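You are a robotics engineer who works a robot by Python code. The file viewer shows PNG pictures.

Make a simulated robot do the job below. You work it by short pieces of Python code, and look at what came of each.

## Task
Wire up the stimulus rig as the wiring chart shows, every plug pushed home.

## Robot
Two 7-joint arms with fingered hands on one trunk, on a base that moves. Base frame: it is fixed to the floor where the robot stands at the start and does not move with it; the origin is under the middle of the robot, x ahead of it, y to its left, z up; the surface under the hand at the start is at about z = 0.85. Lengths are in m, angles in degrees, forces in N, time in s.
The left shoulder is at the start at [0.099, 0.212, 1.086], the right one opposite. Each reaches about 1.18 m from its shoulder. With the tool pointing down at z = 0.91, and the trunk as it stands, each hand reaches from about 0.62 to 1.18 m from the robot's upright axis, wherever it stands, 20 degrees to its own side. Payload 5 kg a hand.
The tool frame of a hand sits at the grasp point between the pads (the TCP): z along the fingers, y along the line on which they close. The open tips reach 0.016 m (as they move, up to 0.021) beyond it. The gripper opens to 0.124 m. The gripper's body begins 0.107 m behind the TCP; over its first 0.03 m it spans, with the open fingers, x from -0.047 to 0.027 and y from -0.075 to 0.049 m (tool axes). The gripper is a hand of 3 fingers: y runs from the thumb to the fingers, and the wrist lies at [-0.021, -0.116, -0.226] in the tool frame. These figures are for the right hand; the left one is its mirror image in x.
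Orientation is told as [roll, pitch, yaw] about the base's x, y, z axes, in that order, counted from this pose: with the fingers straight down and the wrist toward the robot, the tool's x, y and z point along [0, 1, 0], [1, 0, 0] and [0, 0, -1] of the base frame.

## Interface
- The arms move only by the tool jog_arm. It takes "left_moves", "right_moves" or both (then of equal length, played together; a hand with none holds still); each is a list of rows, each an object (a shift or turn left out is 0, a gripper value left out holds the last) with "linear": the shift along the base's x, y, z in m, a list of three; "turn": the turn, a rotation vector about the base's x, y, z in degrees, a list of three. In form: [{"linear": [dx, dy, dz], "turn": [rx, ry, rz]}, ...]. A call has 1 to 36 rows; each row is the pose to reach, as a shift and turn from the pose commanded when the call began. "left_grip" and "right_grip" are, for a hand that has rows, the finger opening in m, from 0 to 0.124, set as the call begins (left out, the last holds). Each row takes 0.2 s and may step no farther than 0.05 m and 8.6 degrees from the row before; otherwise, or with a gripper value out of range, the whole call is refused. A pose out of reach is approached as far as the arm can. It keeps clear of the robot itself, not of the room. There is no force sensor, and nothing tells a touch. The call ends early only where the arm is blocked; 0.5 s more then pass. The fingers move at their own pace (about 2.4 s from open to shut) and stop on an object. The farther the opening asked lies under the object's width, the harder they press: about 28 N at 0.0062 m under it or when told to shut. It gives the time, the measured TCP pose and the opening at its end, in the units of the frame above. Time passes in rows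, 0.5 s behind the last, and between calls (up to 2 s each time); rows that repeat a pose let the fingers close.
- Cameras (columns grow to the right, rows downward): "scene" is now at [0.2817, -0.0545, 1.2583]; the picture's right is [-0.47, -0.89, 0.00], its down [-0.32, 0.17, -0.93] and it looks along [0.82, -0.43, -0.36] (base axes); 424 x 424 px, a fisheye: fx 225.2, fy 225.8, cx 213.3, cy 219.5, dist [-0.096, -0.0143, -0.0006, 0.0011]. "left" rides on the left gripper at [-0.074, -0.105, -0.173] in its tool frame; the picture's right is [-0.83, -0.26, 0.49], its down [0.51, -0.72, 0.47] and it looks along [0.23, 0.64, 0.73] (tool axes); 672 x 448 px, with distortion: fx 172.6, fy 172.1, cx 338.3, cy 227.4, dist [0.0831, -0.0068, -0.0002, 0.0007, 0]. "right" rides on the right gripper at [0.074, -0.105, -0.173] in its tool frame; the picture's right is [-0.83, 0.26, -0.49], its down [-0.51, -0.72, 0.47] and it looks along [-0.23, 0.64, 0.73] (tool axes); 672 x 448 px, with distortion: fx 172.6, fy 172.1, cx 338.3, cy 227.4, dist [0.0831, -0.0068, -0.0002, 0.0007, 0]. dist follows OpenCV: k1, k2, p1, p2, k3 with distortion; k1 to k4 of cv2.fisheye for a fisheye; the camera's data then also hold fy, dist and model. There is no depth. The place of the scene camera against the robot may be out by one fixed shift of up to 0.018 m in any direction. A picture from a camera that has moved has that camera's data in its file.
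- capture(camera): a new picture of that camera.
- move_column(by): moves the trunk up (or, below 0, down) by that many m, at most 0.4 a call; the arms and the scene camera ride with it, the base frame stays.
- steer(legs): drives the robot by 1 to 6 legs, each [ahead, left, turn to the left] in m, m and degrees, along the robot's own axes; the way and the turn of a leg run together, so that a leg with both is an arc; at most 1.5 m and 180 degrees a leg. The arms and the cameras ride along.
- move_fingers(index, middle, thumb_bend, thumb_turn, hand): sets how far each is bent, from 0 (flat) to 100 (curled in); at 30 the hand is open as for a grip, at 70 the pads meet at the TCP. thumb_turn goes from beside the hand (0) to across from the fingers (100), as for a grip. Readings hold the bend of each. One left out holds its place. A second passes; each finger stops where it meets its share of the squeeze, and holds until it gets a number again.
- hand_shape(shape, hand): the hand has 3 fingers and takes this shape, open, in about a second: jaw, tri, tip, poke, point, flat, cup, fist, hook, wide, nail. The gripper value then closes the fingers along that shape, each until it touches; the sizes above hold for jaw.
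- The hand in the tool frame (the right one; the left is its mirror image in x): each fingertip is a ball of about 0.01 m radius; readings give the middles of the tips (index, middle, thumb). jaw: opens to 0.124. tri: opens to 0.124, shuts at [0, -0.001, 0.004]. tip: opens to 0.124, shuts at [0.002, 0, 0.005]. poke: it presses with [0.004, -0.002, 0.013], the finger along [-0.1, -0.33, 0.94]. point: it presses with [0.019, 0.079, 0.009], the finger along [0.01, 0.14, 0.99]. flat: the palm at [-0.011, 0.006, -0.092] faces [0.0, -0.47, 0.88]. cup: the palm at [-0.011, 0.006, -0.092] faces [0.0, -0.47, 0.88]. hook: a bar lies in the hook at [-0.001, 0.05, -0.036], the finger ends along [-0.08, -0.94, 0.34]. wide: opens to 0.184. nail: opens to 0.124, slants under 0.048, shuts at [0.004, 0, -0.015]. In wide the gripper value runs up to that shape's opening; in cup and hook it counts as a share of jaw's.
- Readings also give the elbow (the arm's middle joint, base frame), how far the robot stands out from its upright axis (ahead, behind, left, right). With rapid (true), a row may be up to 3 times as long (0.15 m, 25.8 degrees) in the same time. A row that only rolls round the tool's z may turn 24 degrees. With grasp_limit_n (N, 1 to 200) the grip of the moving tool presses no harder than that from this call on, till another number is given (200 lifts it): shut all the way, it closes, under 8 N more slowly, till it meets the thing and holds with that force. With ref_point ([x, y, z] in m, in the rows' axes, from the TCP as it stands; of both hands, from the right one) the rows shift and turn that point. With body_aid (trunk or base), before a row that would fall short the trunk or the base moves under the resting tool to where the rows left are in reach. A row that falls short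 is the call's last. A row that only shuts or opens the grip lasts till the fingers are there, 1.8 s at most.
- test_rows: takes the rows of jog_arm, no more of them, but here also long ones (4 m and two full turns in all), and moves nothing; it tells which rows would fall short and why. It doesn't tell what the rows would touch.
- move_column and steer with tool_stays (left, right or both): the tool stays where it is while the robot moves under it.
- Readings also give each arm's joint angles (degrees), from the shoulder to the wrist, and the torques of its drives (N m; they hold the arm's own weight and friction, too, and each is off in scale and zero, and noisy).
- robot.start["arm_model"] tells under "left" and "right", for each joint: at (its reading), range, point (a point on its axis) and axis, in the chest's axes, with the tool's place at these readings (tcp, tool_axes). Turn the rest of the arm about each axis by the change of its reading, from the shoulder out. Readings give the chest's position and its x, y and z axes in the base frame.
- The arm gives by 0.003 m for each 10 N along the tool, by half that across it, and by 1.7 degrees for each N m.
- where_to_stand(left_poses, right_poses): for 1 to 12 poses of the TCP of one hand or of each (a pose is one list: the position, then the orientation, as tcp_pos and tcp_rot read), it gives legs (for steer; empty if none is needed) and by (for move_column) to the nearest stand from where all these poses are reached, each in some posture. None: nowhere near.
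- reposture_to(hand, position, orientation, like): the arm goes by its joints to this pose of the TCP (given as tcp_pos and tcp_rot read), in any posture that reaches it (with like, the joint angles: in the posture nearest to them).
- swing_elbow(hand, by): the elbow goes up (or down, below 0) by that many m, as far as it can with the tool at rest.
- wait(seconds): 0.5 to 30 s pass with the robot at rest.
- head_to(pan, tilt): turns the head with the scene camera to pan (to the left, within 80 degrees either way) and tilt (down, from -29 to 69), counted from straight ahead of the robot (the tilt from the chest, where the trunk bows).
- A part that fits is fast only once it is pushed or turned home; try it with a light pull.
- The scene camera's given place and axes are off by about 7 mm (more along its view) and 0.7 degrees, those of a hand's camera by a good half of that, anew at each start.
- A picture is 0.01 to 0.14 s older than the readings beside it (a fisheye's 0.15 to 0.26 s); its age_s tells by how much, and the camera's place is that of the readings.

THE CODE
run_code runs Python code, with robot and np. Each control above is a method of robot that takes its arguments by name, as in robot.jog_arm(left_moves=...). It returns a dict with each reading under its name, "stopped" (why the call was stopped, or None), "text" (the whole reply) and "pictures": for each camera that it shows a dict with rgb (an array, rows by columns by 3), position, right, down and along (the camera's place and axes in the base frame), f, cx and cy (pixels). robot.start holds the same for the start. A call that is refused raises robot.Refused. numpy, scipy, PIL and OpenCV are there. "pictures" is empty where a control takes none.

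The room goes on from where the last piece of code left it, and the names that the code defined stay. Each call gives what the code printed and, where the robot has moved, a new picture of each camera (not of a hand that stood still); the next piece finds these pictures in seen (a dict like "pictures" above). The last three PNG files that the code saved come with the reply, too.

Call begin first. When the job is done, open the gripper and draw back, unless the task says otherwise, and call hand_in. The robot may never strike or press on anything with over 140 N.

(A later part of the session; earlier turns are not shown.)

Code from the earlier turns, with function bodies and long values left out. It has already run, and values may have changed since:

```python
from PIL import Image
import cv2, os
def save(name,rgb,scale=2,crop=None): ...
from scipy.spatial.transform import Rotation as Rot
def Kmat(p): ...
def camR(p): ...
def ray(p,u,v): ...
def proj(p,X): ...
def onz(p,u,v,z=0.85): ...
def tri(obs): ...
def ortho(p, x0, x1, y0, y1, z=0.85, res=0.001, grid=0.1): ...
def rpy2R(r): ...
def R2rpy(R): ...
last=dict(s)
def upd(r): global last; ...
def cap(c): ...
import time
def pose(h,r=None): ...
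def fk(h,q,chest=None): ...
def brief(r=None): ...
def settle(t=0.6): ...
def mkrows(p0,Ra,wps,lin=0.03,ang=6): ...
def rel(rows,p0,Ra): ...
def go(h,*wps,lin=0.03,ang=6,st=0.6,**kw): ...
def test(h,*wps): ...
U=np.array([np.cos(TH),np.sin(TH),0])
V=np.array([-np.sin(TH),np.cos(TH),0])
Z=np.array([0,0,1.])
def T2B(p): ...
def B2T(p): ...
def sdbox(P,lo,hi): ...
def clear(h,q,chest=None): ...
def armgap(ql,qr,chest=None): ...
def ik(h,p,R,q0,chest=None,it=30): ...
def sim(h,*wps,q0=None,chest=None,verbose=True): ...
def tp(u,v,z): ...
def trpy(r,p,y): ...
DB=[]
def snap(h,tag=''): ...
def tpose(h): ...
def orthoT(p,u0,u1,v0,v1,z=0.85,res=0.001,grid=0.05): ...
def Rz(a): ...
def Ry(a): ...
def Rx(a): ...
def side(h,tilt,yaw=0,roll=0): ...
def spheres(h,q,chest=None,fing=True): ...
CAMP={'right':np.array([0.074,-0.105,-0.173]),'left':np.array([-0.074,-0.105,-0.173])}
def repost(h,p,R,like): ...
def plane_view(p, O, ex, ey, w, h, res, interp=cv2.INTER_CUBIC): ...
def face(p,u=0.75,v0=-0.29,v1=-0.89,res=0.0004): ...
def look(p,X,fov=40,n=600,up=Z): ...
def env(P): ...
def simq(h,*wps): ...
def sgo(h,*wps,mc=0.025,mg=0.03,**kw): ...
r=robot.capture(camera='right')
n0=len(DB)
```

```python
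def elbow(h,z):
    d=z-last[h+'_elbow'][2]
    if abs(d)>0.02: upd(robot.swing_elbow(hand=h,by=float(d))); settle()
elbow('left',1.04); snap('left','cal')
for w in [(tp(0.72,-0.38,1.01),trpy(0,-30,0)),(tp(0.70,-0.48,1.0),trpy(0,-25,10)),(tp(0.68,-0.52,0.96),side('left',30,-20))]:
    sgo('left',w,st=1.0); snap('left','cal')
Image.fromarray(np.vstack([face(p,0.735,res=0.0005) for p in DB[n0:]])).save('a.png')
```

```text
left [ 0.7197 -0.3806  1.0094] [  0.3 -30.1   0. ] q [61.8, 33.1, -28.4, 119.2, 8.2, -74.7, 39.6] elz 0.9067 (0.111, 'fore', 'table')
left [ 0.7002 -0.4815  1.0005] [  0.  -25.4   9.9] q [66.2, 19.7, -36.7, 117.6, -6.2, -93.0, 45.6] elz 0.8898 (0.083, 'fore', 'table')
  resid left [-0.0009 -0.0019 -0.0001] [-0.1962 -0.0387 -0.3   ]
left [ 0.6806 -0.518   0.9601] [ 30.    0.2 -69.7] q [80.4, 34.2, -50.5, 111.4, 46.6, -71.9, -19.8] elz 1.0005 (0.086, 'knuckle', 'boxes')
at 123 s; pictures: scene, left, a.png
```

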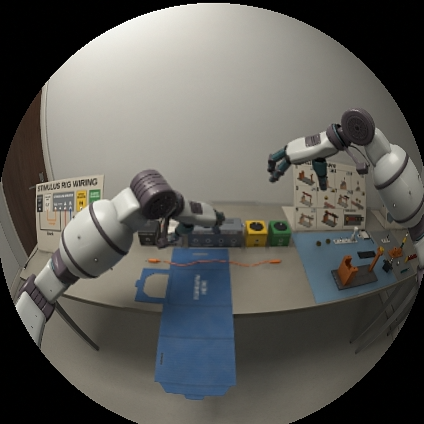

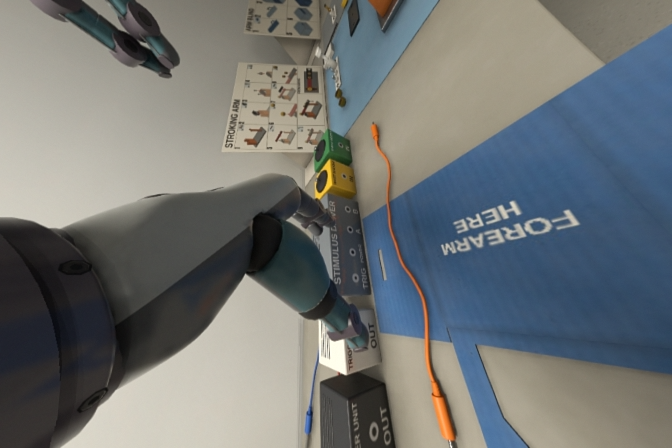

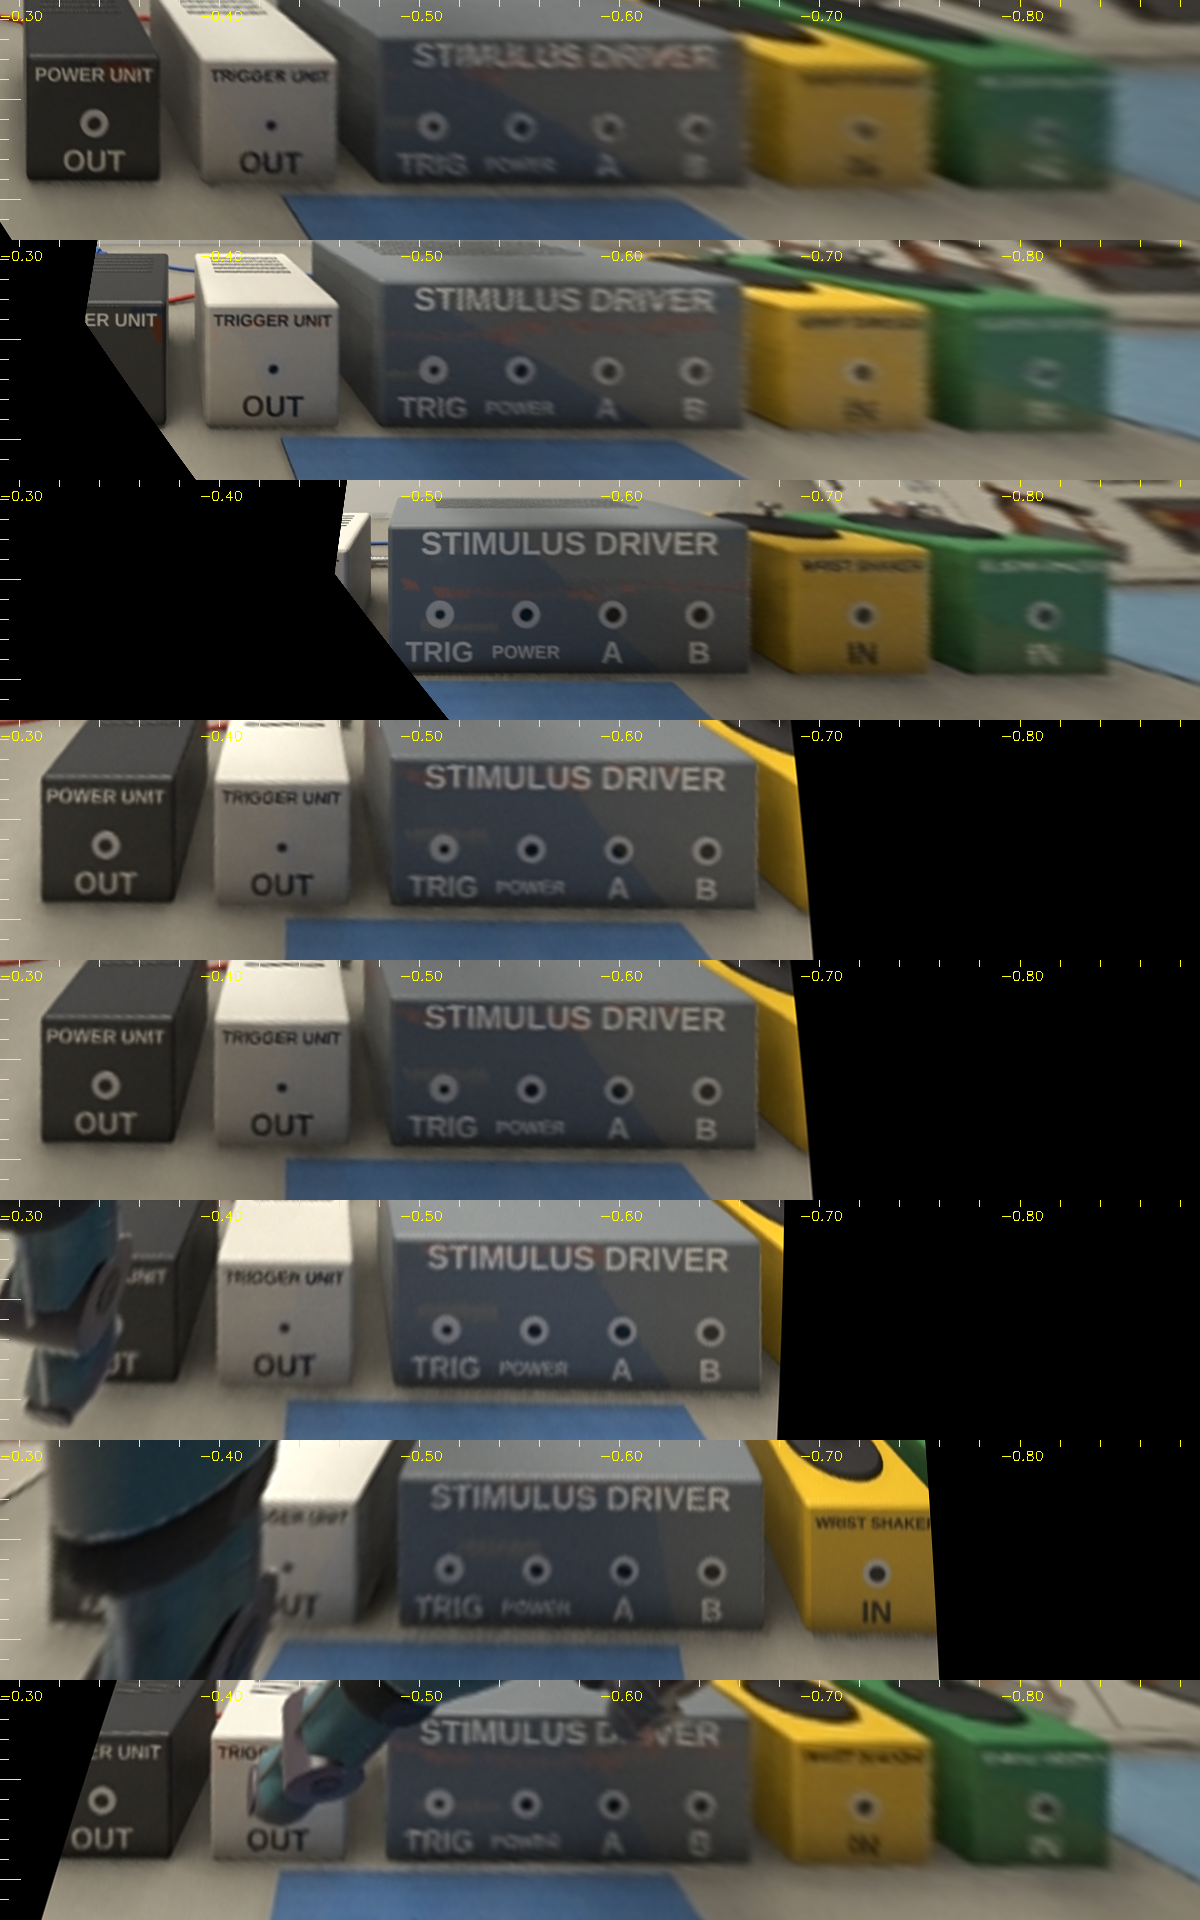

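```python
from scipy.optimize import least_squares
MOUNT={'left':np.zeros(6),'right':np.zeros(6),'scene':np.zeros(6)}
def cor(p,m=None):
    m=MOUNT[p['cam']] if m is None else m
    q=dict(p); R=camR(p); Uu,_,Vt=np.linalg.svd(R); R=Uu@Vt
    q['position']=p['position']+R@m[:3]; R2=R@Rot.from_rotvec(m[3:6]).as_matrix()
    q['right'],q['down'],q['along']=R2.T
    return q
SN=['PU','TU','TRIG','POWER','A','B','WR','EL']
SV=dict(zip(SN,[-0.343,-0.430,-0.511,-0.554,-0.598,-0.642,-0.723,-0.812]))
SR=dict(zip(SN,[0.0032,0.0022,0.0022,0.0032,0.0037,0.0037,0.0037,0.0037]))
FEAT={k:tp(0.735,SV[k],0.885) for k in SN}
def gray(im): return im.astype(np.float32).mean(2)
def subpix(c):
    _,mx,_,(x,y)=cv2.minMaxLoc(c)
    if x==0 or y==0 or x==c.shape[1]-1 or y==c.shape[0]-1: return None
    dx=0.5*(c[y,x-1]-c[y,x+1])/(c[y,x-1]-2*c[y,x]+c[y,x+1]); dy=0.5*(c[y-1,x]-c[y+1,x])/(c[y-1,x]-2*c[y,x]+c[y+1,x])
    return x+dx-(c.shape[1]-1)/2,y+dy-(c.shape[0]-1)/2,mx
def mmpx(p,X,ex,ey):
    uv=proj(p,[X,X+ex*1e-3,X+ey*1e-3]); J=(uv[1:]-uv[0]).T; sv=np.linalg.svd(J)[1]; return 1/max(sv[1],1e-6)
def inimg(p,X,m=8):
    u,v=proj(p,X)[0]; return m<u<p['rgb'].shape[1]-m and m<v<p['rgb'].shape[0]-m
def det_socket(p,k,rng=0.009):
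    X=FEAT[k]; res=0.00025
    if not inimg(p,X) or (p['position']-X)@U>-0.03: return None
    mm=mmpx(p,X,-V,-Z)
    if mm>3.2: return None
    n=73 if k!='TU' else 49
    g=(np.arange(n)-(n-1)/2)*res; r=np.hypot(*np.meshgrid(g,g))
    T=np.where(r<SR[k],-0.5,np.where(r<0.0068,1.0,0.0)) if k not in('TU','WR') else (np.where(r<SR[k],-1.0,0.0) if k=='TU' else np.where(r<SR[k],-0.3,np.where(r<0.0068,1.0,0.0)))
    T=cv2.GaussianBlur(T.astype(np.float32),(0,0),0.5*mm*1e-3/res)
    w=(n+2*int(rng/res))*res
    im=plane_view(p,X,-V,-Z,w,w,res)
    G=im[...,2].astype(np.float32) if k=='WR' else gray(im)
    o=subpix(cv2.matchTemplate(G,T,cv2.TM_CCOEFF_NORMED))
    if o is None or o[2]<0.72: return None
    return proj(p,X-V*o[0]*res-Z*o[1]*res)[0],mm,o[2]
OBS=[]
for i,p in enumerate(DB):
    if p['cam']=='scene': continue
    for k in SN:
        o=det_socket(cor(p),k)
        if o: OBS.append((i,k,o[0]))
print(len(OBS), sorted(set(o[0] for o in OBS)))
def ba(OBS,verbose=True,sig=0.15):
    names=sorted(set(o[1] for o in OBS)); views=sorted(set(o[0] for o in OBS))
    x0=np.r_[MOUNT['left'],MOUNT['right'],np.concatenate([FEAT[k] for k in names])]
    by={i:[o for o in OBS if o[0]==i] for i in views}
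    def f(x):
        F=dict(zip(names,x[12:].reshape(-1,3))); out=[]
        for i in views:
            p=cor(DB[i],x[:6] if DB[i]['cam']=='left' else x[6:12])
            out.append((proj(p,[F[o[1]] for o in by[i]])-[o[2] for o in by[i]]).ravel())
        return np.concatenate(out+[(x[12:]-x0[12:])*1.0])
    sol=least_squares(f,x0,loss='soft_l1',f_scale=0.3,x_scale=0.001)
    x=sol.x; MOUNT['left']=x[:6];MOUNT['right']=x[6:12]; FEAT.update(dict(zip(names,x[12:].reshape(-1,3))))
    r=f(x)[:2*len(OBS)].reshape(-1,2); j=0
    C=np.linalg.inv(sol.jac.T@sol.jac)*np.median(np.abs(r))**2*2.2; sd=np.sqrt(np.diag(C))
    if verbose:
        print('median px',np.median(np.linalg.norm(r,axis=1)))
        for h,o in(('left',0),('right',6)): print(h,(x[o:o+3]*1000).round(2),np.degrees(x[o+3:o+6]).round(2),'sd',(sd[o:o+3]*1000).round(2),np.degrees(sd[o+3:o+6]).round(2))
        for i in views:
            n=len(by[i]); print(i,DB[i]['cam'],n,'mean',r[j:j+n].mean(0).round(2),'rms %.2f'%np.sqrt((r[j:j+n]**2).mean())); j+=n
        for k in names: print(k,B2T(FEAT[k]).round(4))
    return r
r=ba(OBS)
```

```text
77 [10, 12, 13, 14, 15, 16, 17, 18, 20, 21, 22, 23, 24, 25, 26, 27]
median px 0.28492023914774917
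left [-0.79  0.32  6.02] [ 0.26  0.3  -0.02] sd [0.26 0.19 0.11] [0.03 0.05 0.03]
right [-3.82  2.38  2.84] [-0.49  0.53 -0.17] sd [0.24 0.19 0.13] [0.04 0.04 0.03]
10 right 2 mean [-0.04 -0.3 ] rms 0.23
12 right 5 mean [-0.02  0.05] rms 0.17
13 right 5 mean [-0.02  0.02] rms 0.07
14 right 4 mean [ 0.16 -0.24] rms 0.25
15 right 6 mean [0.16 0.53] rms 0.44
16 right 5 mean [-0.14  0.03] rms 0.20
17 right 3 mean [-0.12 -0.1 ] rms 0.11
18 right 5 mean [ 0.12 -0.58] rms 0.42
20 left 4 mean [ 0.33 -0.12] rms 0.32
21 left 5 mean [ 0.06 -0.3 ] rms 0.22
22 left 5 mean [-0.14  0.16] rms 0.33
23 left 6 mean [-0.16  0.04] rms 0.17
24 left 6 mean [-0.21  0.02] rms 0.20
25 left 5 mean [0.1  0.09] rms 0.18
26 left 6 mean [0.17 0.  ] rms 0.22
27 left 5 mean [ 0.08 -0.05] rms 0.08
A [ 0.7404 -0.6013  0.8821]
B [ 0.7399 -0.6452  0.882 ]
EL [ 0.7393 -0.817   0.8803]
POWER [ 0.7409 -0.5575  0.8822]
PU [ 0.7432 -0.3423  0.8829]
TRIG [ 0.7415 -0.5136  0.8823]
TU [ 0.7421 -0.4318  0.8826]
WR [ 0.739  -0.727   0.8818]
at 123 s; pictures: none, as the robot has not moved
```

```python
Image.fromarray(orthoT(cor(DB[26]),0.42,1.06,-0.9,-0.2,res=0.0007)).save('a.png')
Image.fromarray(orthoT(cor(DB[19]),0.42,1.06,-1.1,-0.2,res=0.0007)).save('b.png')
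# hand masks (static parts of the picture while jaw is open)
HM={}
for h in('left','right'):
    m=np.zeros((448,672),np.uint8)
    poly=np.array([[672,195],[600,205],[410,160],[375,170],[335,215],[355,240],[305,330],[315,352],[365,335],[440,285],[490,350],[560,380],[600,448],[672,448]])
    if h=='left': poly=poly*[-1,1]+[678,5]
    cv2.fillPoly(m,[poly.astype(np.int32)],1); HM[h]=m
im=DB[26]['rgb'].copy(); im[HM['left']>0]//=2; im2=DB[19]['rgb'].copy(); im2[HM['right']>0]//=2
Image.fromarray(np.hstack([im,im2])).save('c.png')
```

```text
at 123 s; pictures: a.png, b.png, c.png
```

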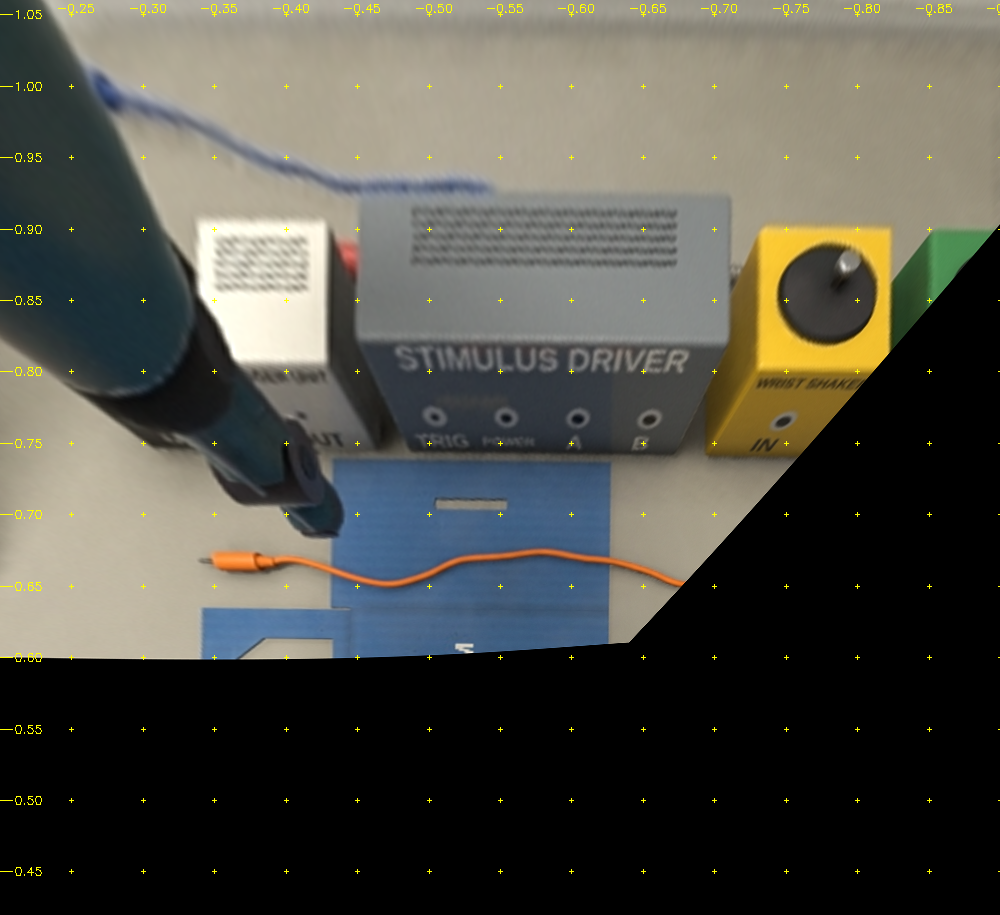

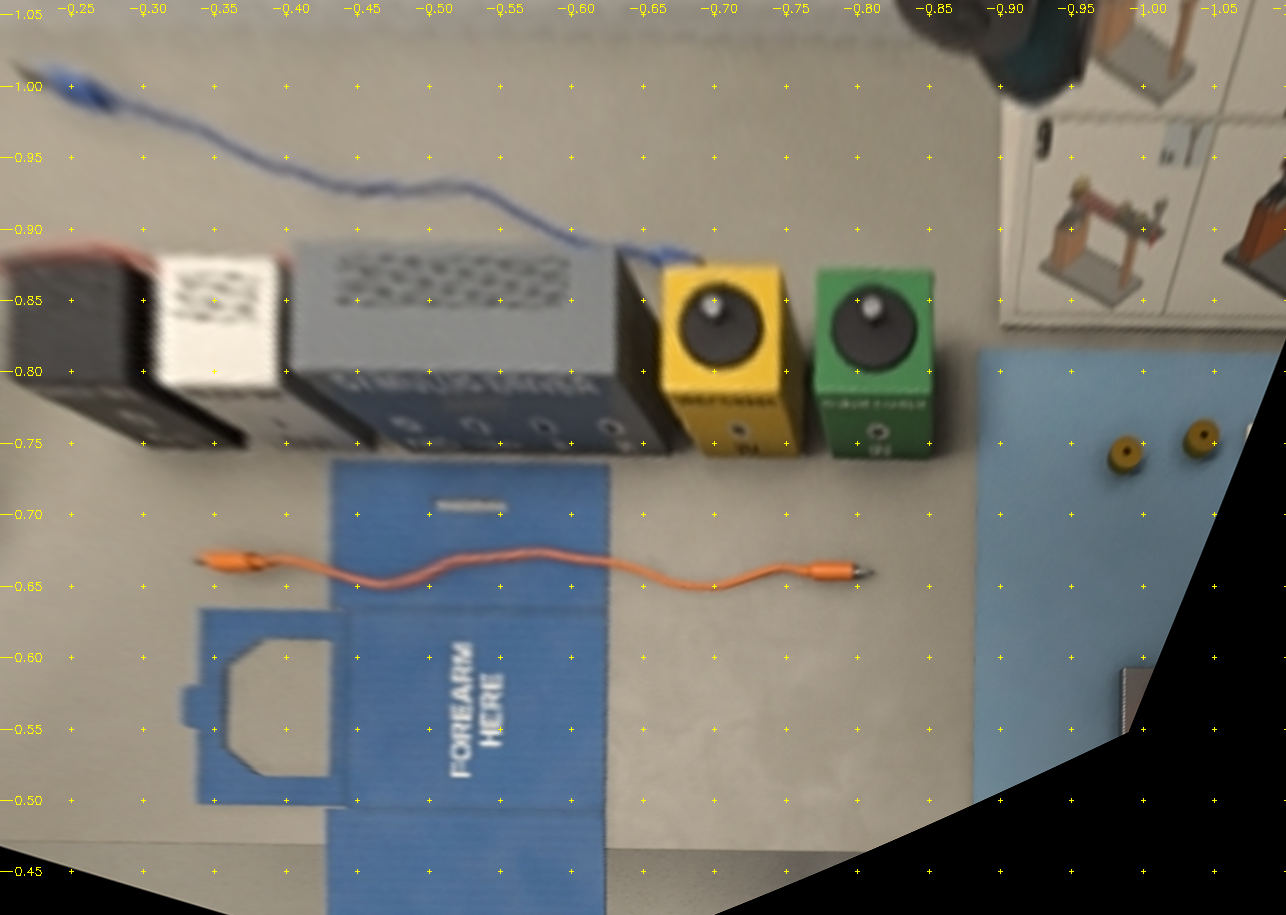

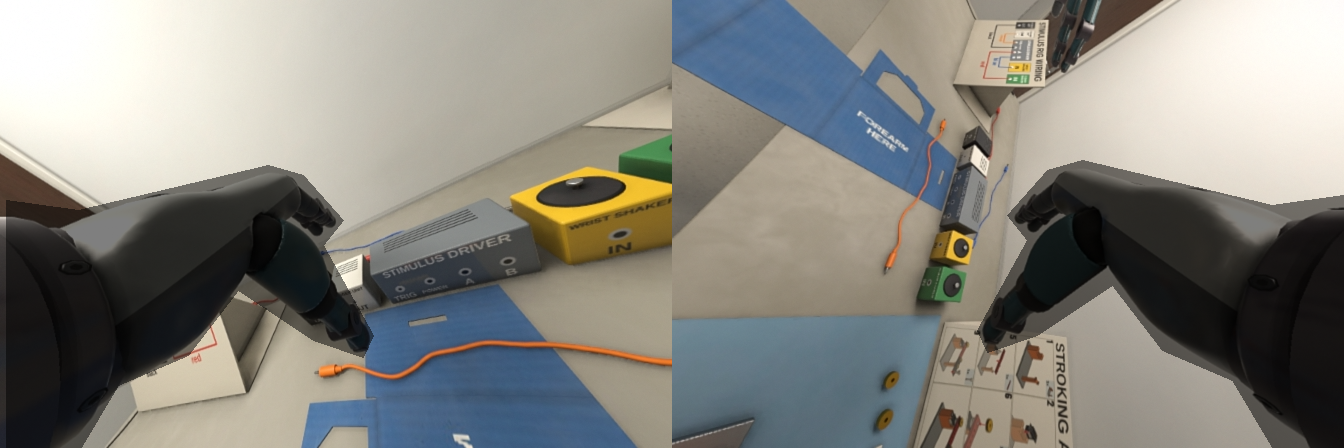

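```python
PATCH={}
def addpatch(k,X,ex,ey,w,h,ref=None):
    FEAT[k]=X; best=None
    for i,p in enumerate(DB):
        if p['cam']=='scene' or (ref is not None and i!=ref): continue
        q=cor(p)
        if not vis(q,X,ex,ey,w,h): continue
        mm=mmpx(q,X,ex,ey)
        if best is None or mm<best[0]: best=(mm,i)
    PATCH[k]=dict(ex=ex,ey=ey,w=w,h=h,mm=best[0],T=gray(plane_view(cor(DB[best[1]]),X,ex,ey,w,h,0.0005)),ref=best[1])
def vis(q,X,ex,ey,w,h):
    if (q['position']-X)@np.cross(ey,ex)<0.03: return False
    uv=proj(q,[X+ex*a*w/2+ey*b*h/2 for a in(-1,0,1) for b in(-1,0,1)])
    if (uv<4).any() or (uv[:,0]>667).any() or (uv[:,1]>443).any(): return False
    return not HM[q['cam']][uv[:,1].astype(int),uv[:,0].astype(int)].any()
def det_patch(q,k,rng=0.006,thr=0.85):
    P=PATCH[k];X=FEAT[k];res=0.0005
    if not vis(q,X,P['ex'],P['ey'],P['w'],P['h']): return None
    mm=mmpx(q,X,P['ex'],P['ey'])
    if mm>4.5: return None
    T=P['T']; sg=0.45*np.sqrt(max(mm**2-P['mm']**2,0))*1e-3/res
    if sg>0.3: T=cv2.GaussianBlur(T,(0,0),sg)
    G=gray(plane_view(q,X,P['ex'],P['ey'],P['w']+2*rng,P['h']+2*rng,res))
    o=subpix(cv2.matchTemplate(G,T,cv2.TM_CCOEFF_NORMED))
    if o is None or o[2]<thr: return None
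    return proj(q,X+P['ex']*o[0]*res+P['ey']*o[1]*res)[0],mm,o[2]
zs=0.852
addpatch('txt1',tp(0.59,-0.535,zs),-V,-U,0.06,0.05)
addpatch('txt2',tp(0.535,-0.535,zs),-V,-U,0.06,0.05)
addpatch('slot',tp(0.706,-0.53,zs),-V,-U,0.066,0.024)
addpatch('flap',tp(0.565,-0.342,zs),-V,-U,0.05,0.05)
addpatch('flap2',tp(0.505,-0.35,zs),-V,-U,0.04,0.04)
addpatch('flap3',tp(0.625,-0.35,zs),-V,-U,0.04,0.036)
addpatch('stim',tp(0.741,-0.535,0.917),-V,-Z,0.06,0.018)
addpatch('driv',tp(0.740,-0.625,0.917),-V,-Z,0.06,0.018)
addpatch('puout',tp(0.743,-0.3423,0.864),-V,-Z,0.044,0.02)
addpatch('tuout',tp(0.742,-0.4318,0.864),-V,-Z,0.044,0.02)
addpatch('wrin',tp(0.739,-0.727,0.863),-V,-Z,0.034,0.02)
addpatch('elin',tp(0.739,-0.817,0.863),-V,-Z,0.034,0.02)
print({k:(v['ref'],round(v['mm'],2)) for k,v in PATCH.items()})
def detect(q,rs=0.005):
    out=[]
    for k in SN:
        o=det_socket(q,k,rs)
        if o: out.append((k,o[0]))
    for k in PATCH:
        o=det_patch(q,k)
        if o: out.append((k,o[0]))
    return out
OBS=[(i,k,uv) for i,p in enumerate(DB) if p['cam']!='scene' for k,uv in detect(cor(p))]
print(len(OBS))
r=ba(OBS)
```

```text
{'txt1': (27, np.float64(1.14)), 'txt2': (27, np.float64(0.88)), 'slot': (13, np.float64(0.69)), 'flap': (11, np.float64(1.52)), 'flap2': (7, np.float64(1.45)), 'flap3': (8, np.float64(1.29)), 'stim': (22, np.float64(0.75)), 'driv': (13, np.float64(0.55)), 'puout': (20, np.float64(1.27)), 'tuout': (21, np.float64(1.01)), 'wrin': (12, np.float64(0.74)), 'elin': (14, np.float64(1.03))}
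186
median px 0.3068464412063308
left [0.75 0.15 5.79] [0.22 0.02 0.05] sd [0.18 0.14 0.13] [0.02 0.03 0.02]
right [-4.17  2.26  2.92] [-0.48  0.54 -0.19] sd [0.2  0.14 0.14] [0.02 0.03 0.03]
0 right 2 mean [ 0.13 -0.45] rms 0.35
1 right 3 mean [0.   0.81] rms 0.58
3 left 5 mean [-0.26 -0.05] rms 0.23
4 right 2 mean [-0.06  0.12] rms 0.10
5 left 4 mean [-0.1  -0.02] rms 0.12
7 left 5 mean [ 0.02 -0.04] rms 0.15
8 left 4 mean [0.1  1.17] rms 0.84
9 right 2 mean [0.37 0.04] rms 0.27
10 right 10 mean [-0.09 -0.27] rms 0.25
11 left 4 mean [-0.8  -0.39] rms 0.67
12 right 10 mean [0.04 0.14] rms 0.15
13 right 10 mean [-0.02 -0.02] rms 0.13
14 right 8 mean [ 0.18 -0.11] rms 0.18
15 right 10 mean [0.32 0.61] rms 0.53
16 right 8 mean [-0.05  0.17] rms 0.20
17 right 8 mean [-0.37 -0.03] rms 0.30
18 right 13 mean [-0.14 -0.69] rms 0.61
19 right 5 mean [0.29 0.24] rms 0.30
20 left 8 mean [ 0.56 -0.19] rms 0.48
21 left 9 mean [ 0.15 -0.26] rms 0.24
22 left 9 mean [-0.15  0.19] rms 0.39
23 left 10 mean [-0.24 -0.  ] rms 0.20
24 left 10 mean [-0.29 -0.02] rms 0.23
25 left 8 mean [0.25 0.18] rms 0.23
26 left 10 mean [0.17 0.01] rms 0.16
27 left 9 mean [0.22 0.1 ] rms 0.24
A [ 0.7408 -0.6011  0.8816]
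B [ 0.7403 -0.645   0.8814]
EL [ 0.7393 -0.817   0.88  ]
POWER [ 0.7412 -0.5573  0.8817]
PU [ 0.7432 -0.3421  0.8828]
TRIG [ 0.7418 -0.5134  0.8819]
TU [ 0.7425 -0.4318  0.8821]
WR [ 0.7396 -0.7268  0.8811]
driv [ 0.7408 -0.6248  0.9164]
elin [ 0.739  -0.8169  0.8628]
flap [ 0.567  -0.3435  0.8497]
flap2 [ 0.5065 -0.3497  0.8521]
flap3 [ 0.6269 -0.3493  0.8514]
puout [ 0.7433 -0.3429  0.8632]
slot [ 0.7067 -0.5295  0.851 ]
stim [ 0.7417 -0.5345  0.9166]
tuout [ 0.7429 -0.4322  0.8628]
txt1 [ 0.5897 -0.5349  0.8521]
txt2 [ 0.5348 -0.5348  0.8523]
wrin [ 0.7397 -0.727   0.8622]
at 123 s; pictures: none, as the robot has not moved
```

```python
from scipy.sparse import lil_matrix
def addm(m,d): return np.r_[m[:3]+d[:3],m[3:6]+d[3:6]]
def ba2(OBS,sp=0.0007,sr=np.radians(0.1),spx=0.1,verbose=True,intr=False):
    names=sorted(set(o[1] for o in OBS)); views=sorted(set(o[0] for o in OBS)); nf=len(names)*3
    x0=np.r_[MOUNT['left'],MOUNT['right'],np.zeros(6),np.concatenate([FEAT[k] for k in names]),np.zeros(6*len(views))]
    by={i:[o for o in OBS if o[0]==i] for i in views}; S=np.tile([sp]*3+[sr]*3,len(views))
    def f(x):
        F=dict(zip(names,x[18:18+nf].reshape(-1,3))); D=x[18+nf:].reshape(-1,6); out=[]
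        for j,i in enumerate(views):
            L=DB[i]['cam']=='left'
            p=cor(DB[i],addm(x[:6] if L else x[6:12],D[j])); I=x[12:15] if L else x[15:18]
            p['f']=p['f']*(1+I[0]);p['fy']=p['fy']*(1+I[0]);p['cx']=p['cx']+I[1]*170;p['cy']=p['cy']+I[2]*170
            out.append((proj(p,[F[o[1]] for o in by[i]])-[o[2] for o in by[i]]).ravel()/spx)
        return np.concatenate(out+[x[18+nf:]/S,x[12:18]/(0.01 if intr else 1e-6)])
    sol=least_squares(f,x0,loss='soft_l1',f_scale=2.5,x_scale=0.001,max_nfev=15)
    x=sol.x; sd=np.sqrt(np.diag(np.linalg.inv(sol.jac.T@sol.jac)))
    r=f(x)[:2*len(OBS)].reshape(-1,2)*spx; D=x[18+nf:].reshape(-1,6)
    if not intr: MOUNT['left']=x[:6];MOUNT['right']=x[6:12]; FEAT.update(dict(zip(names,x[18:18+nf].reshape(-1,3))))
    print('median px',np.median(np.linalg.norm(r,axis=1)),'cost',sol.cost,'intr',x[12:18]*[1,170,170,1,170,170],sd[12:18]*[1,170,170,1,170,170])
    for h,o in(('left',0),('right',6)): print(h,(x[o:o+3]*1000).round(2),np.degrees(x[o+3:o+6]).round(2),'sd',(sd[o:o+3]*1000).round(2),np.degrees(sd[o+3:o+6]).round(2))
    if verbose:
        for j,i in enumerate(views):
            p=DB[i]; t,R=p['tool']; dd=(t+R@CAMP[p['cam']]-p['position'])@camR(p)
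            print(i,p['cam'],len(by[i]),(D[j,:3]*1000).round(1),np.degrees(D[j,3:]).round(2),'tool-cam',(dd*1000).round(1))
    for k in SN: print(k,B2T(x[18:18+nf].reshape(-1,3)[names.index(k)]).round(4))
    return D
t0=time.time(); D=ba2(OBS); print(time.time()-t0)
_=ba2(OBS,verbose=False,intr=True)
```

```text
median px 0.04656714825236107 cost 70.07083972747628 intr [-0. -0. -0.  0. -0. -0.] [0.     0.0002 0.0002 0.     0.0002 0.0002]
left [0.5  0.41 5.12] [0.25 0.01 0.06] sd [0.48 0.39 0.58] [0.05 0.05 0.06]
right [-3.1   1.97  2.3 ] [-0.5   0.45 -0.24] sd [0.49 0.44 0.54] [0.06 0.06 0.07]
0 right 2 [-0.2 -0.5  0.3] [0.11 0.   0.06] tool-cam [-0.1 -0.5 -1.2]
1 right 3 [0.3 0.1 0. ] [ 0.02  0.01 -0.09] tool-cam [-0.3  0.1 -0.7]
3 left 5 [-0.3 -0.1 -0.2] [-0.03 -0.06 -0.02] tool-cam [-0.8 -1.7  0.9]
4 right 2 [-0.1 -0.   0. ] [ 0.01 -0.02  0.01] tool-cam [1.  0.3 0.2]
5 left 4 [ 0. -0.  0.] [-0.02 -0.04 -0.02] tool-cam [-0.1  0.7 -0.2]
7 left 5 [0.5 0.4 0.4] [-0.01  0.01 -0.04] tool-cam [-0.3 -0.5  0.1]
8 left 4 [0.5 0.8 0.3] [-0.15  0.05  0.07] tool-cam [-0.5  2.5  0.2]
9 right 2 [ 0.3 -0.1  0.1] [0.01 0.06 0.02] tool-cam [ 1.2 -1.5 -0.6]
10 right 10 [-0.3  0.   0.2] [ 0.02 -0.02  0.1 ] tool-cam [ 0.4  0.2 -0.3]
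11 left 4 [ 0.1 -0.2  0.7] [ 0.09 -0.05  0.01] tool-cam [-0.3 -1.  -0. ]
12 right 10 [-0.2  0.2 -0.3] [-0.07  0.06  0.01] tool-cam [-1.1  0.9 -1.7]
13 right 10 [-0.2  0.1  0.4] [-0.02 -0.04  0.03] tool-cam [-0.5  1.3 -0.9]
14 right 8 [ 0.2  0.2 -0.2] [0.01 0.03 0.04] tool-cam [-0.9  0.9 -1.7]
15 right 10 [0.  0.8 0.2] [-0.04  0.01 -0.07] tool-cam [ 0.7  1.9 -0.4]
16 right 8 [ 0.   0.1 -0. ] [ 0.04  0.01 -0.07] tool-cam [-0.4 -1.3  0.5]
17 right 8 [-0.1 -0.2 -0.2] [-0.03 -0.04  0.06] tool-cam [ 0.7 -0.1 -0. ]
18 right 13 [ 0.1 -1.5 -0.7] [-0.07 -0.11 -0.09] tool-cam [-0.1 -1.5 -1.7]
19 right 5 [0.3 0.5 0.1] [ 0.02  0.04 -0.01] tool-cam [ 1.8  0.9 -1. ]
20 left 8 [ 1.  -0.3  0.5] [-0.02  0.02 -0.03] tool-cam [ 2.4 -0.6 -0.3]
21 left 9 [-0.3 -0.4 -0.1] [-0.02  0.05 -0.01] tool-cam [ 0.8 -0.6  0.2]
22 left 9 [-1.   0.2 -0.8] [ 0.08 -0.06  0.02] tool-cam [ 0.2  0.9 -0. ]
23 left 10 [-0.3  0.  -0.1] [-0.   -0.02  0.  ] tool-cam [ 0.3  1.  -0.1]
24 left 10 [-0.3  0.  -0.1] [-0.   -0.03  0.01] tool-cam [-0.4  0.   0.1]
25 left 8 [-0.2  0.  -0.4] [ 0.02  0.01 -0.03] tool-cam [ 1.   0.6 -0.6]
26 left 10 [-0.1 -0.1 -0.3] [ 0.05  0.06 -0.01] tool-cam [ 3.  -0.4 -0.6]
27 left 9 [ 0.4 -0.3  0.2] [-0.    0.07  0.07] tool-cam [ 0.2  0.1 -0. ]
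PU [ 0.7435 -0.3417  0.8825]
TU [ 0.7422 -0.4315  0.8821]
TRIG [ 0.7415 -0.5133  0.8821]
POWER [ 0.7409 -0.5573  0.882 ]
A [ 0.7403 -0.6013  0.8819]
B [ 0.7398 -0.6453  0.8819]
WR [ 0.7388 -0.7274  0.8818]
EL [ 0.7377 -0.8175  0.8817]
10.707761526107788
median px 0.040746258916430515 cost 61.0428865166535 intr [-0.0012 -0.012  -0.3651  0.0007 -0.2759 -0.3268] [0.0014 0.2147 0.1485 0.0015 0.231  0.1753]
left [ 0.73 -0.15  5.35] [ 0.26 -0.01  0.07] sd [0.57 0.43 0.66] [0.06 0.06 0.07]
right [-3.67  1.69  2.62] [-0.46  0.4  -0.26] sd [0.56 0.49 0.66] [0.06 0.07 0.07]
PU [ 0.7436 -0.3418  0.8823]
TU [ 0.7423 -0.4315  0.8819]
TRIG [ 0.7416 -0.5134  0.8818]
POWER [ 0.741  -0.5574  0.8817]
A [ 0.7405 -0.6013  0.8817]
B [ 0.7399 -0.6453  0.8816]
WR [ 0.7389 -0.7273  0.8816]
EL [ 0.7377 -0.8172  0.8815]
at 123 s; pictures: none, as the robot has not moved
```

```python
TH=np.radians(-9.7)
U=np.array([np.cos(TH),np.sin(TH),0]);V=np.array([-np.sin(TH),np.cos(TH),0]);RT=np.array([U,V,Z]).T
for k in SN: print(k,B2T(FEAT[k]))
def grip(h,w,**kw):
    r=upd(robot.jog_arm(**{h+'_moves':[{'linear':[0,0,0]}],h+'_grip':float(w)},**kw)); settle(0.5); return r
def fing(h): print(h,last[h+'_shape'],last[h+'_grip_width'],last[h+'_bend'],last[h+'_fingertips'])
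sgo('left',(tp(0.72,-0.40,1.05),side('left',60,-10)))
for sh in('tri','tip','nail'):
    upd(robot.hand_shape(shape=sh,hand='right')); fing('right')
    for w_ in((0.048,0.035,0.025,0.015,0.01,0.0) if sh=='nail' else (0.03,0.012)):
        grip('right',w_); fing('right')
grip('right',0.022); fing('right')
a=snap('right'); save('a.png',a['rgb'],5,(260,150,480,350))
```

```text
PU [ 0.7476 -0.3326  0.8825]
TU [ 0.7475 -0.4224  0.8821]
TRIG [ 0.7477 -0.5042  0.8821]
POWER [ 0.7477 -0.5482  0.882 ]
A [ 0.7476 -0.5922  0.8819]
B [ 0.7477 -0.6362  0.8819]
WR [ 0.7476 -0.7183  0.8818]
EL [ 0.7476 -0.8084  0.8817]
  resid left [-0.0004  0.0029  0.0009] [ 0.0984  0.3005 -0.0003]
left [ 0.7209 -0.4028  1.0491] [ 60.3  -0.1 -80. ] q [78.2, 50.1, -47.3, 118.8, 42.2, -49.5, -39.8] elz 1.0396 (0.139, 'knuckle', 'boxes')
right tri 0.1223 [31.0, 30.0, 30.0, 97.0] [[0.0125, 0.0709, 0.004], [-0.0121, 0.0726, 0.0053], [-0.0006, -0.0723, 0.0026]]
right tri 0.0299 [60.0, 61.0, 60.0, 100.0] [[0.0122, 0.0248, 0.0047], [-0.0127, 0.0238, 0.0065], [-0.0002, -0.0253, 0.0036]]
right tri 0.0122 [66.0, 66.0, 66.0, 100.0] [[0.0131, 0.0153, 0.0046], [-0.0131, 0.0156, 0.0054], [0.0002, -0.0154, 0.003]]
right tip 0.1166 [31.0, 93.0, 33.0, 98.0] [[0.0025, 0.069, 0.0039], [-0.0127, -0.0036, -0.056], [0.0001, -0.0722, 0.0023]]
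right tip 0.0317 [60.0, 93.0, 60.0, 100.0] [[0.0021, 0.0251, 0.0052], [-0.0123, -0.0041, -0.0569], [0.0003, -0.0268, 0.0032]]
right tip 0.0131 [65.0, 93.0, 66.0, 100.0] [[0.0034, 0.0148, 0.0049], [-0.0133, -0.0039, -0.057], [-0.0004, -0.017, 0.0033]]
right nail 0.1162 [31.0, 93.0, 30.0, 97.0] [[0.0002, 0.0698, 0.003], [-0.0133, -0.0039, -0.057], [-0.001, -0.0721, 0.0016]]
right nail 0.0483 [64.0, 93.0, 44.0, 100.0] [[0.0031, 0.034, -0.0151], [-0.0128, -0.0035, -0.0565], [0.0018, -0.0345, -0.0169]]
right nail 0.0344 [70.0, 93.0, 50.0, 100.0] [[0.0042, 0.028, -0.014], [-0.0122, -0.0038, -0.0565], [0.0035, -0.028, -0.0161]]
right nail 0.0248 [72.0, 93.0, 50.0, 100.0] [[0.0055, 0.0214, -0.0151], [-0.0122, -0.0038, -0.0565], [0.0029, -0.0232, -0.0164]]
right nail 0.0151 [73.0, 93.0, 50.0, 100.0] [[0.0051, 0.0175, -0.0136], [-0.0123, -0.0044, -0.0568], [0.0032, -0.0192, -0.0171]]
right nail 0.0088 [74.0, 93.0, 50.0, 100.0] [[0.0061, 0.0151, -0.0143], [-0.0133, -0.0044, -0.0564], [0.0032, -0.0165, -0.0159]]
right nail 0.0 [76.0, 97.0, 56.0, 100.0] [[0.0072, 0.0064, -0.0148], [-0.0128, -0.0051, -0.0637], [0.0018, -0.0067, -0.018]]
right nail 0.0203 [72.0, 93.0, 50.0, 100.0] [[0.0051, 0.021, -0.0145], [-0.0123, -0.0039, -0.0567], [0.0021, -0.022, -0.0171]]
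at 149 s; pictures: scene, right, left, a.png
```

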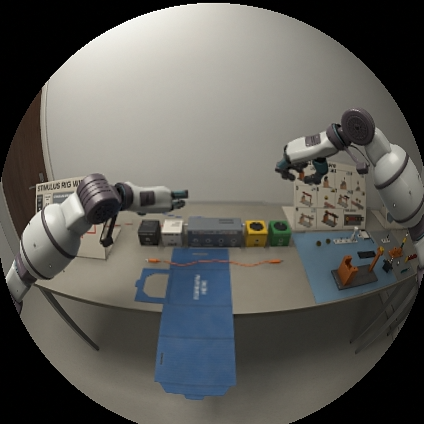

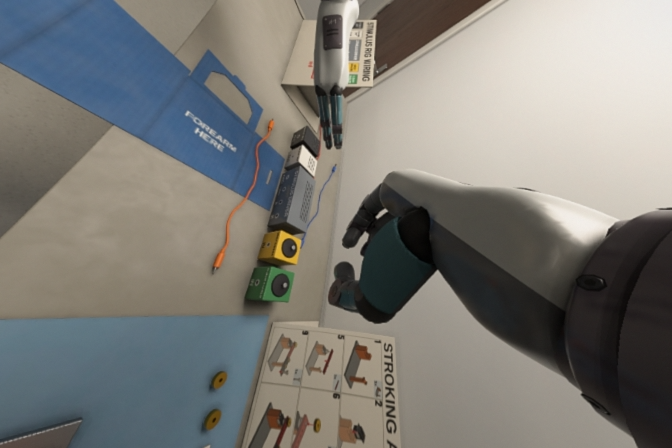

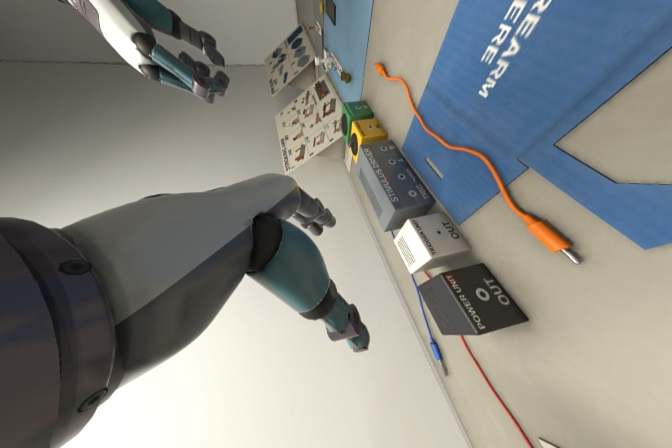

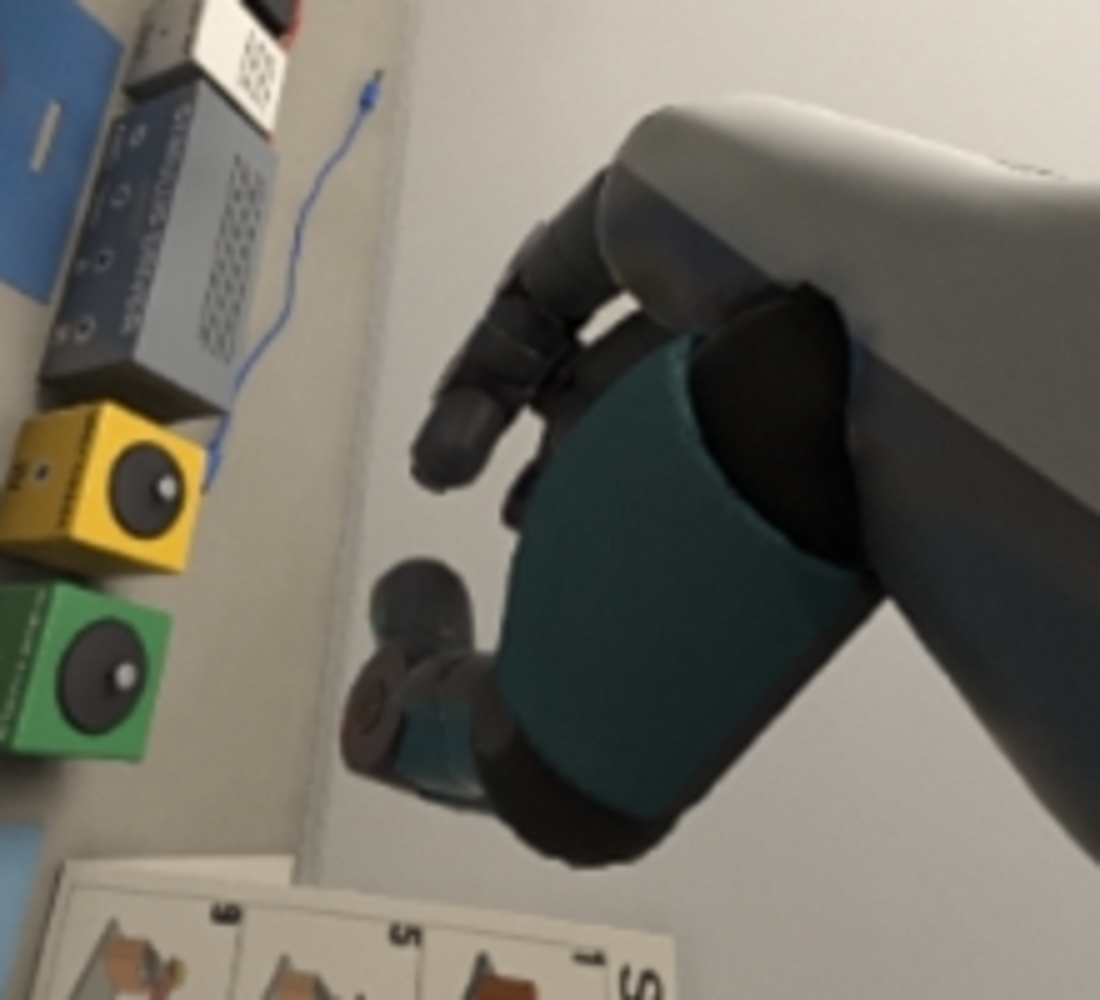

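```python
pl=cor(snap('left'))
X=tp(0.64,-0.56,0.99); print(proj(pl,X),B2T(pl['position']))
sgo('right',(X,trpy(0,0,15)))
ims=[]
def handview(h='right',c='left',fov=40,n=600,off=(0,0,-0.03)):
    p=cor(snap(c)); t,R=pose(h); return look(p,t+R@np.array(off),fov,n)
ims.append(handview())
grip('right',0.010); ims.append(handview())
upd(robot.hand_shape(shape='tip',hand='right')); grip('right',0.012); ims.append(handview())
upd(robot.hand_shape(shape='tri',hand='right')); grip('right',0.012); ims.append(handview())
Image.fromarray(np.vstack([np.hstack(ims[:2]),np.hstack(ims[2:])])).save('a.png')
```

```text
[[350.5778 117.0321]] [ 0.5228 -0.3343  1.0707]
right [ 0.6406 -0.5599  0.9888] [ 0.2 -0.2 15. ] q [83.8, 27.9, -50.3, 113.9, 38.6, -95.6, 45.8] elz 1.0073 (0.087, 'fore', 'stuff')
at 162 s; pictures: scene, right, a.png
```

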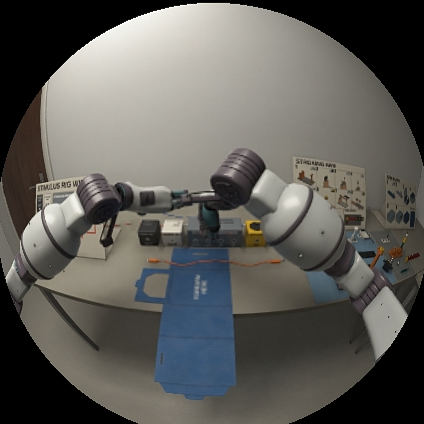

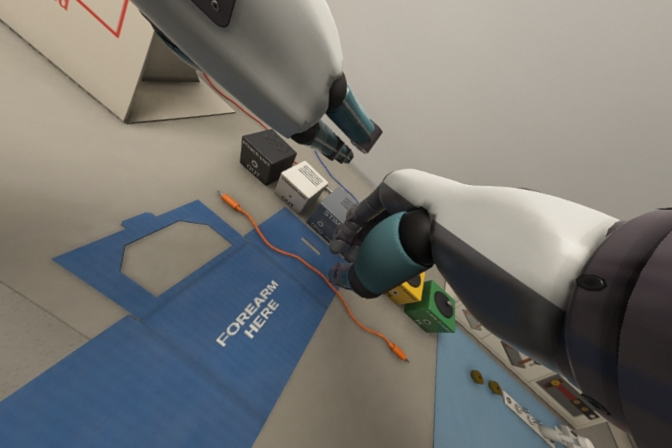

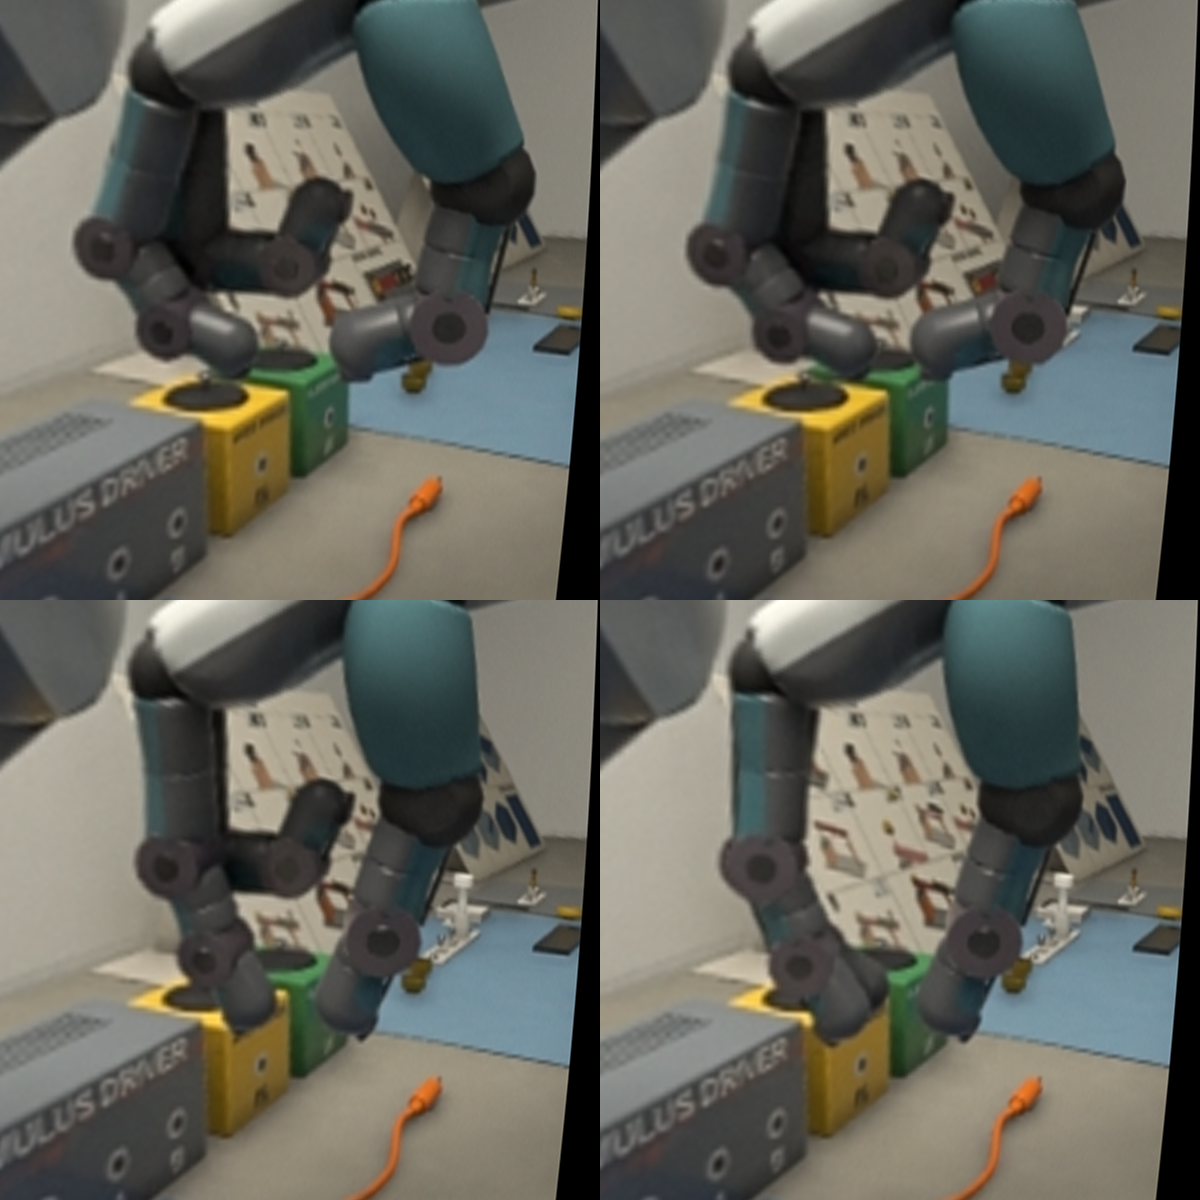

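```python
def loc(p,verbose=True,sp=0.0007,sr=np.radians(0.1),skip=()):
    q=cor(p); obs=[o for o in detect(q) if o[0] not in skip]
    if len(obs)<2:
        if verbose: print('loc: only',len(obs))
        return q
    m=MOUNT[p['cam']]; S=np.array([sp]*3+[sr]*3); X=[FEAT[k] for k,_ in obs]; uv=np.array([o[1] for o in obs])
    f=lambda d:np.r_[(proj(cor(p,addm(m,d)),X)-uv).ravel()/0.1,d/S]
    sol=least_squares(f,np.zeros(6),loss='cauchy',f_scale=2.5,x_scale=0.001)
    r=np.linalg.norm(f(sol.x)[:-6].reshape(-1,2),axis=1)*0.1
    if verbose: print('loc',p['cam'],len(obs),'d',(sol.x[:3]*1000).round(1),np.degrees(sol.x[3:]).round(2),'med %.2f'%np.median(r),'bad',[(o[0],round(x,1)) for o,x in zip(obs,r) if x>0.4])
    q=cor(p,addm(m,sol.x)); q['n']=len(obs); return q
def zoom(q,u,v,z,w=0.08,res=0.0002,grid=0.01):
    im=plane_view(q,tp(u,v,z),-V,-U,w,w,res); n=im.shape[0]
    for g in np.arange(np.ceil((u-w/2)/grid)*grid,u+w/2,grid):
        r_=int(round((u+w/2-g)/res)); cv2.line(im,(0,r_),(6,r_),(0,0,0),1); cv2.putText(im,'%.2f'%g,(8,r_+4),0,0.35,(0,0,0),1)
        for g2 in np.arange(np.ceil((v-w/2)/grid)*grid,v+w/2,grid):
            c=int(round((v+w/2-g2)/res)); cv2.circle(im,(c,r_),1,(0,0,0),-1)
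    for g2 in np.arange(np.ceil((v-w/2)/grid)*grid,v+w/2,grid):
        c=int(round((v+w/2-g2)/res)); cv2.putText(im,'%.2f'%g2,(c-18,12),0,0.35,(0,0,0),1)
    return im
qa,qb,qc,qd=[loc(DB[i]) for i in(20,23,10,14)]
Image.fromarray(np.vstack([np.hstack([zoom(q,0.67,-0.355,0.8555,res=0.00015) for q in(qa,qb)]),np.hstack([zoom(q,0.67,-0.77,0.8555,res=0.00015) for q in(qc,qd)])])).save('a.png')
```

```text
loc left 8 d [ 1.  -0.3  0.5] [-0.02  0.03 -0.03] med 0.06 bad []
loc left 10 d [-0.3  0.  -0.1] [-0.   -0.02  0.  ] med 0.02 bad []
loc right 9 d [-0.4  0.   0.2] [ 0.02 -0.    0.1 ] med 0.11 bad []
loc right 8 d [ 0.2  0.2 -0.2] [0.01 0.03 0.04] med 0.05 bad []
at 162 s; pictures: a.png
```

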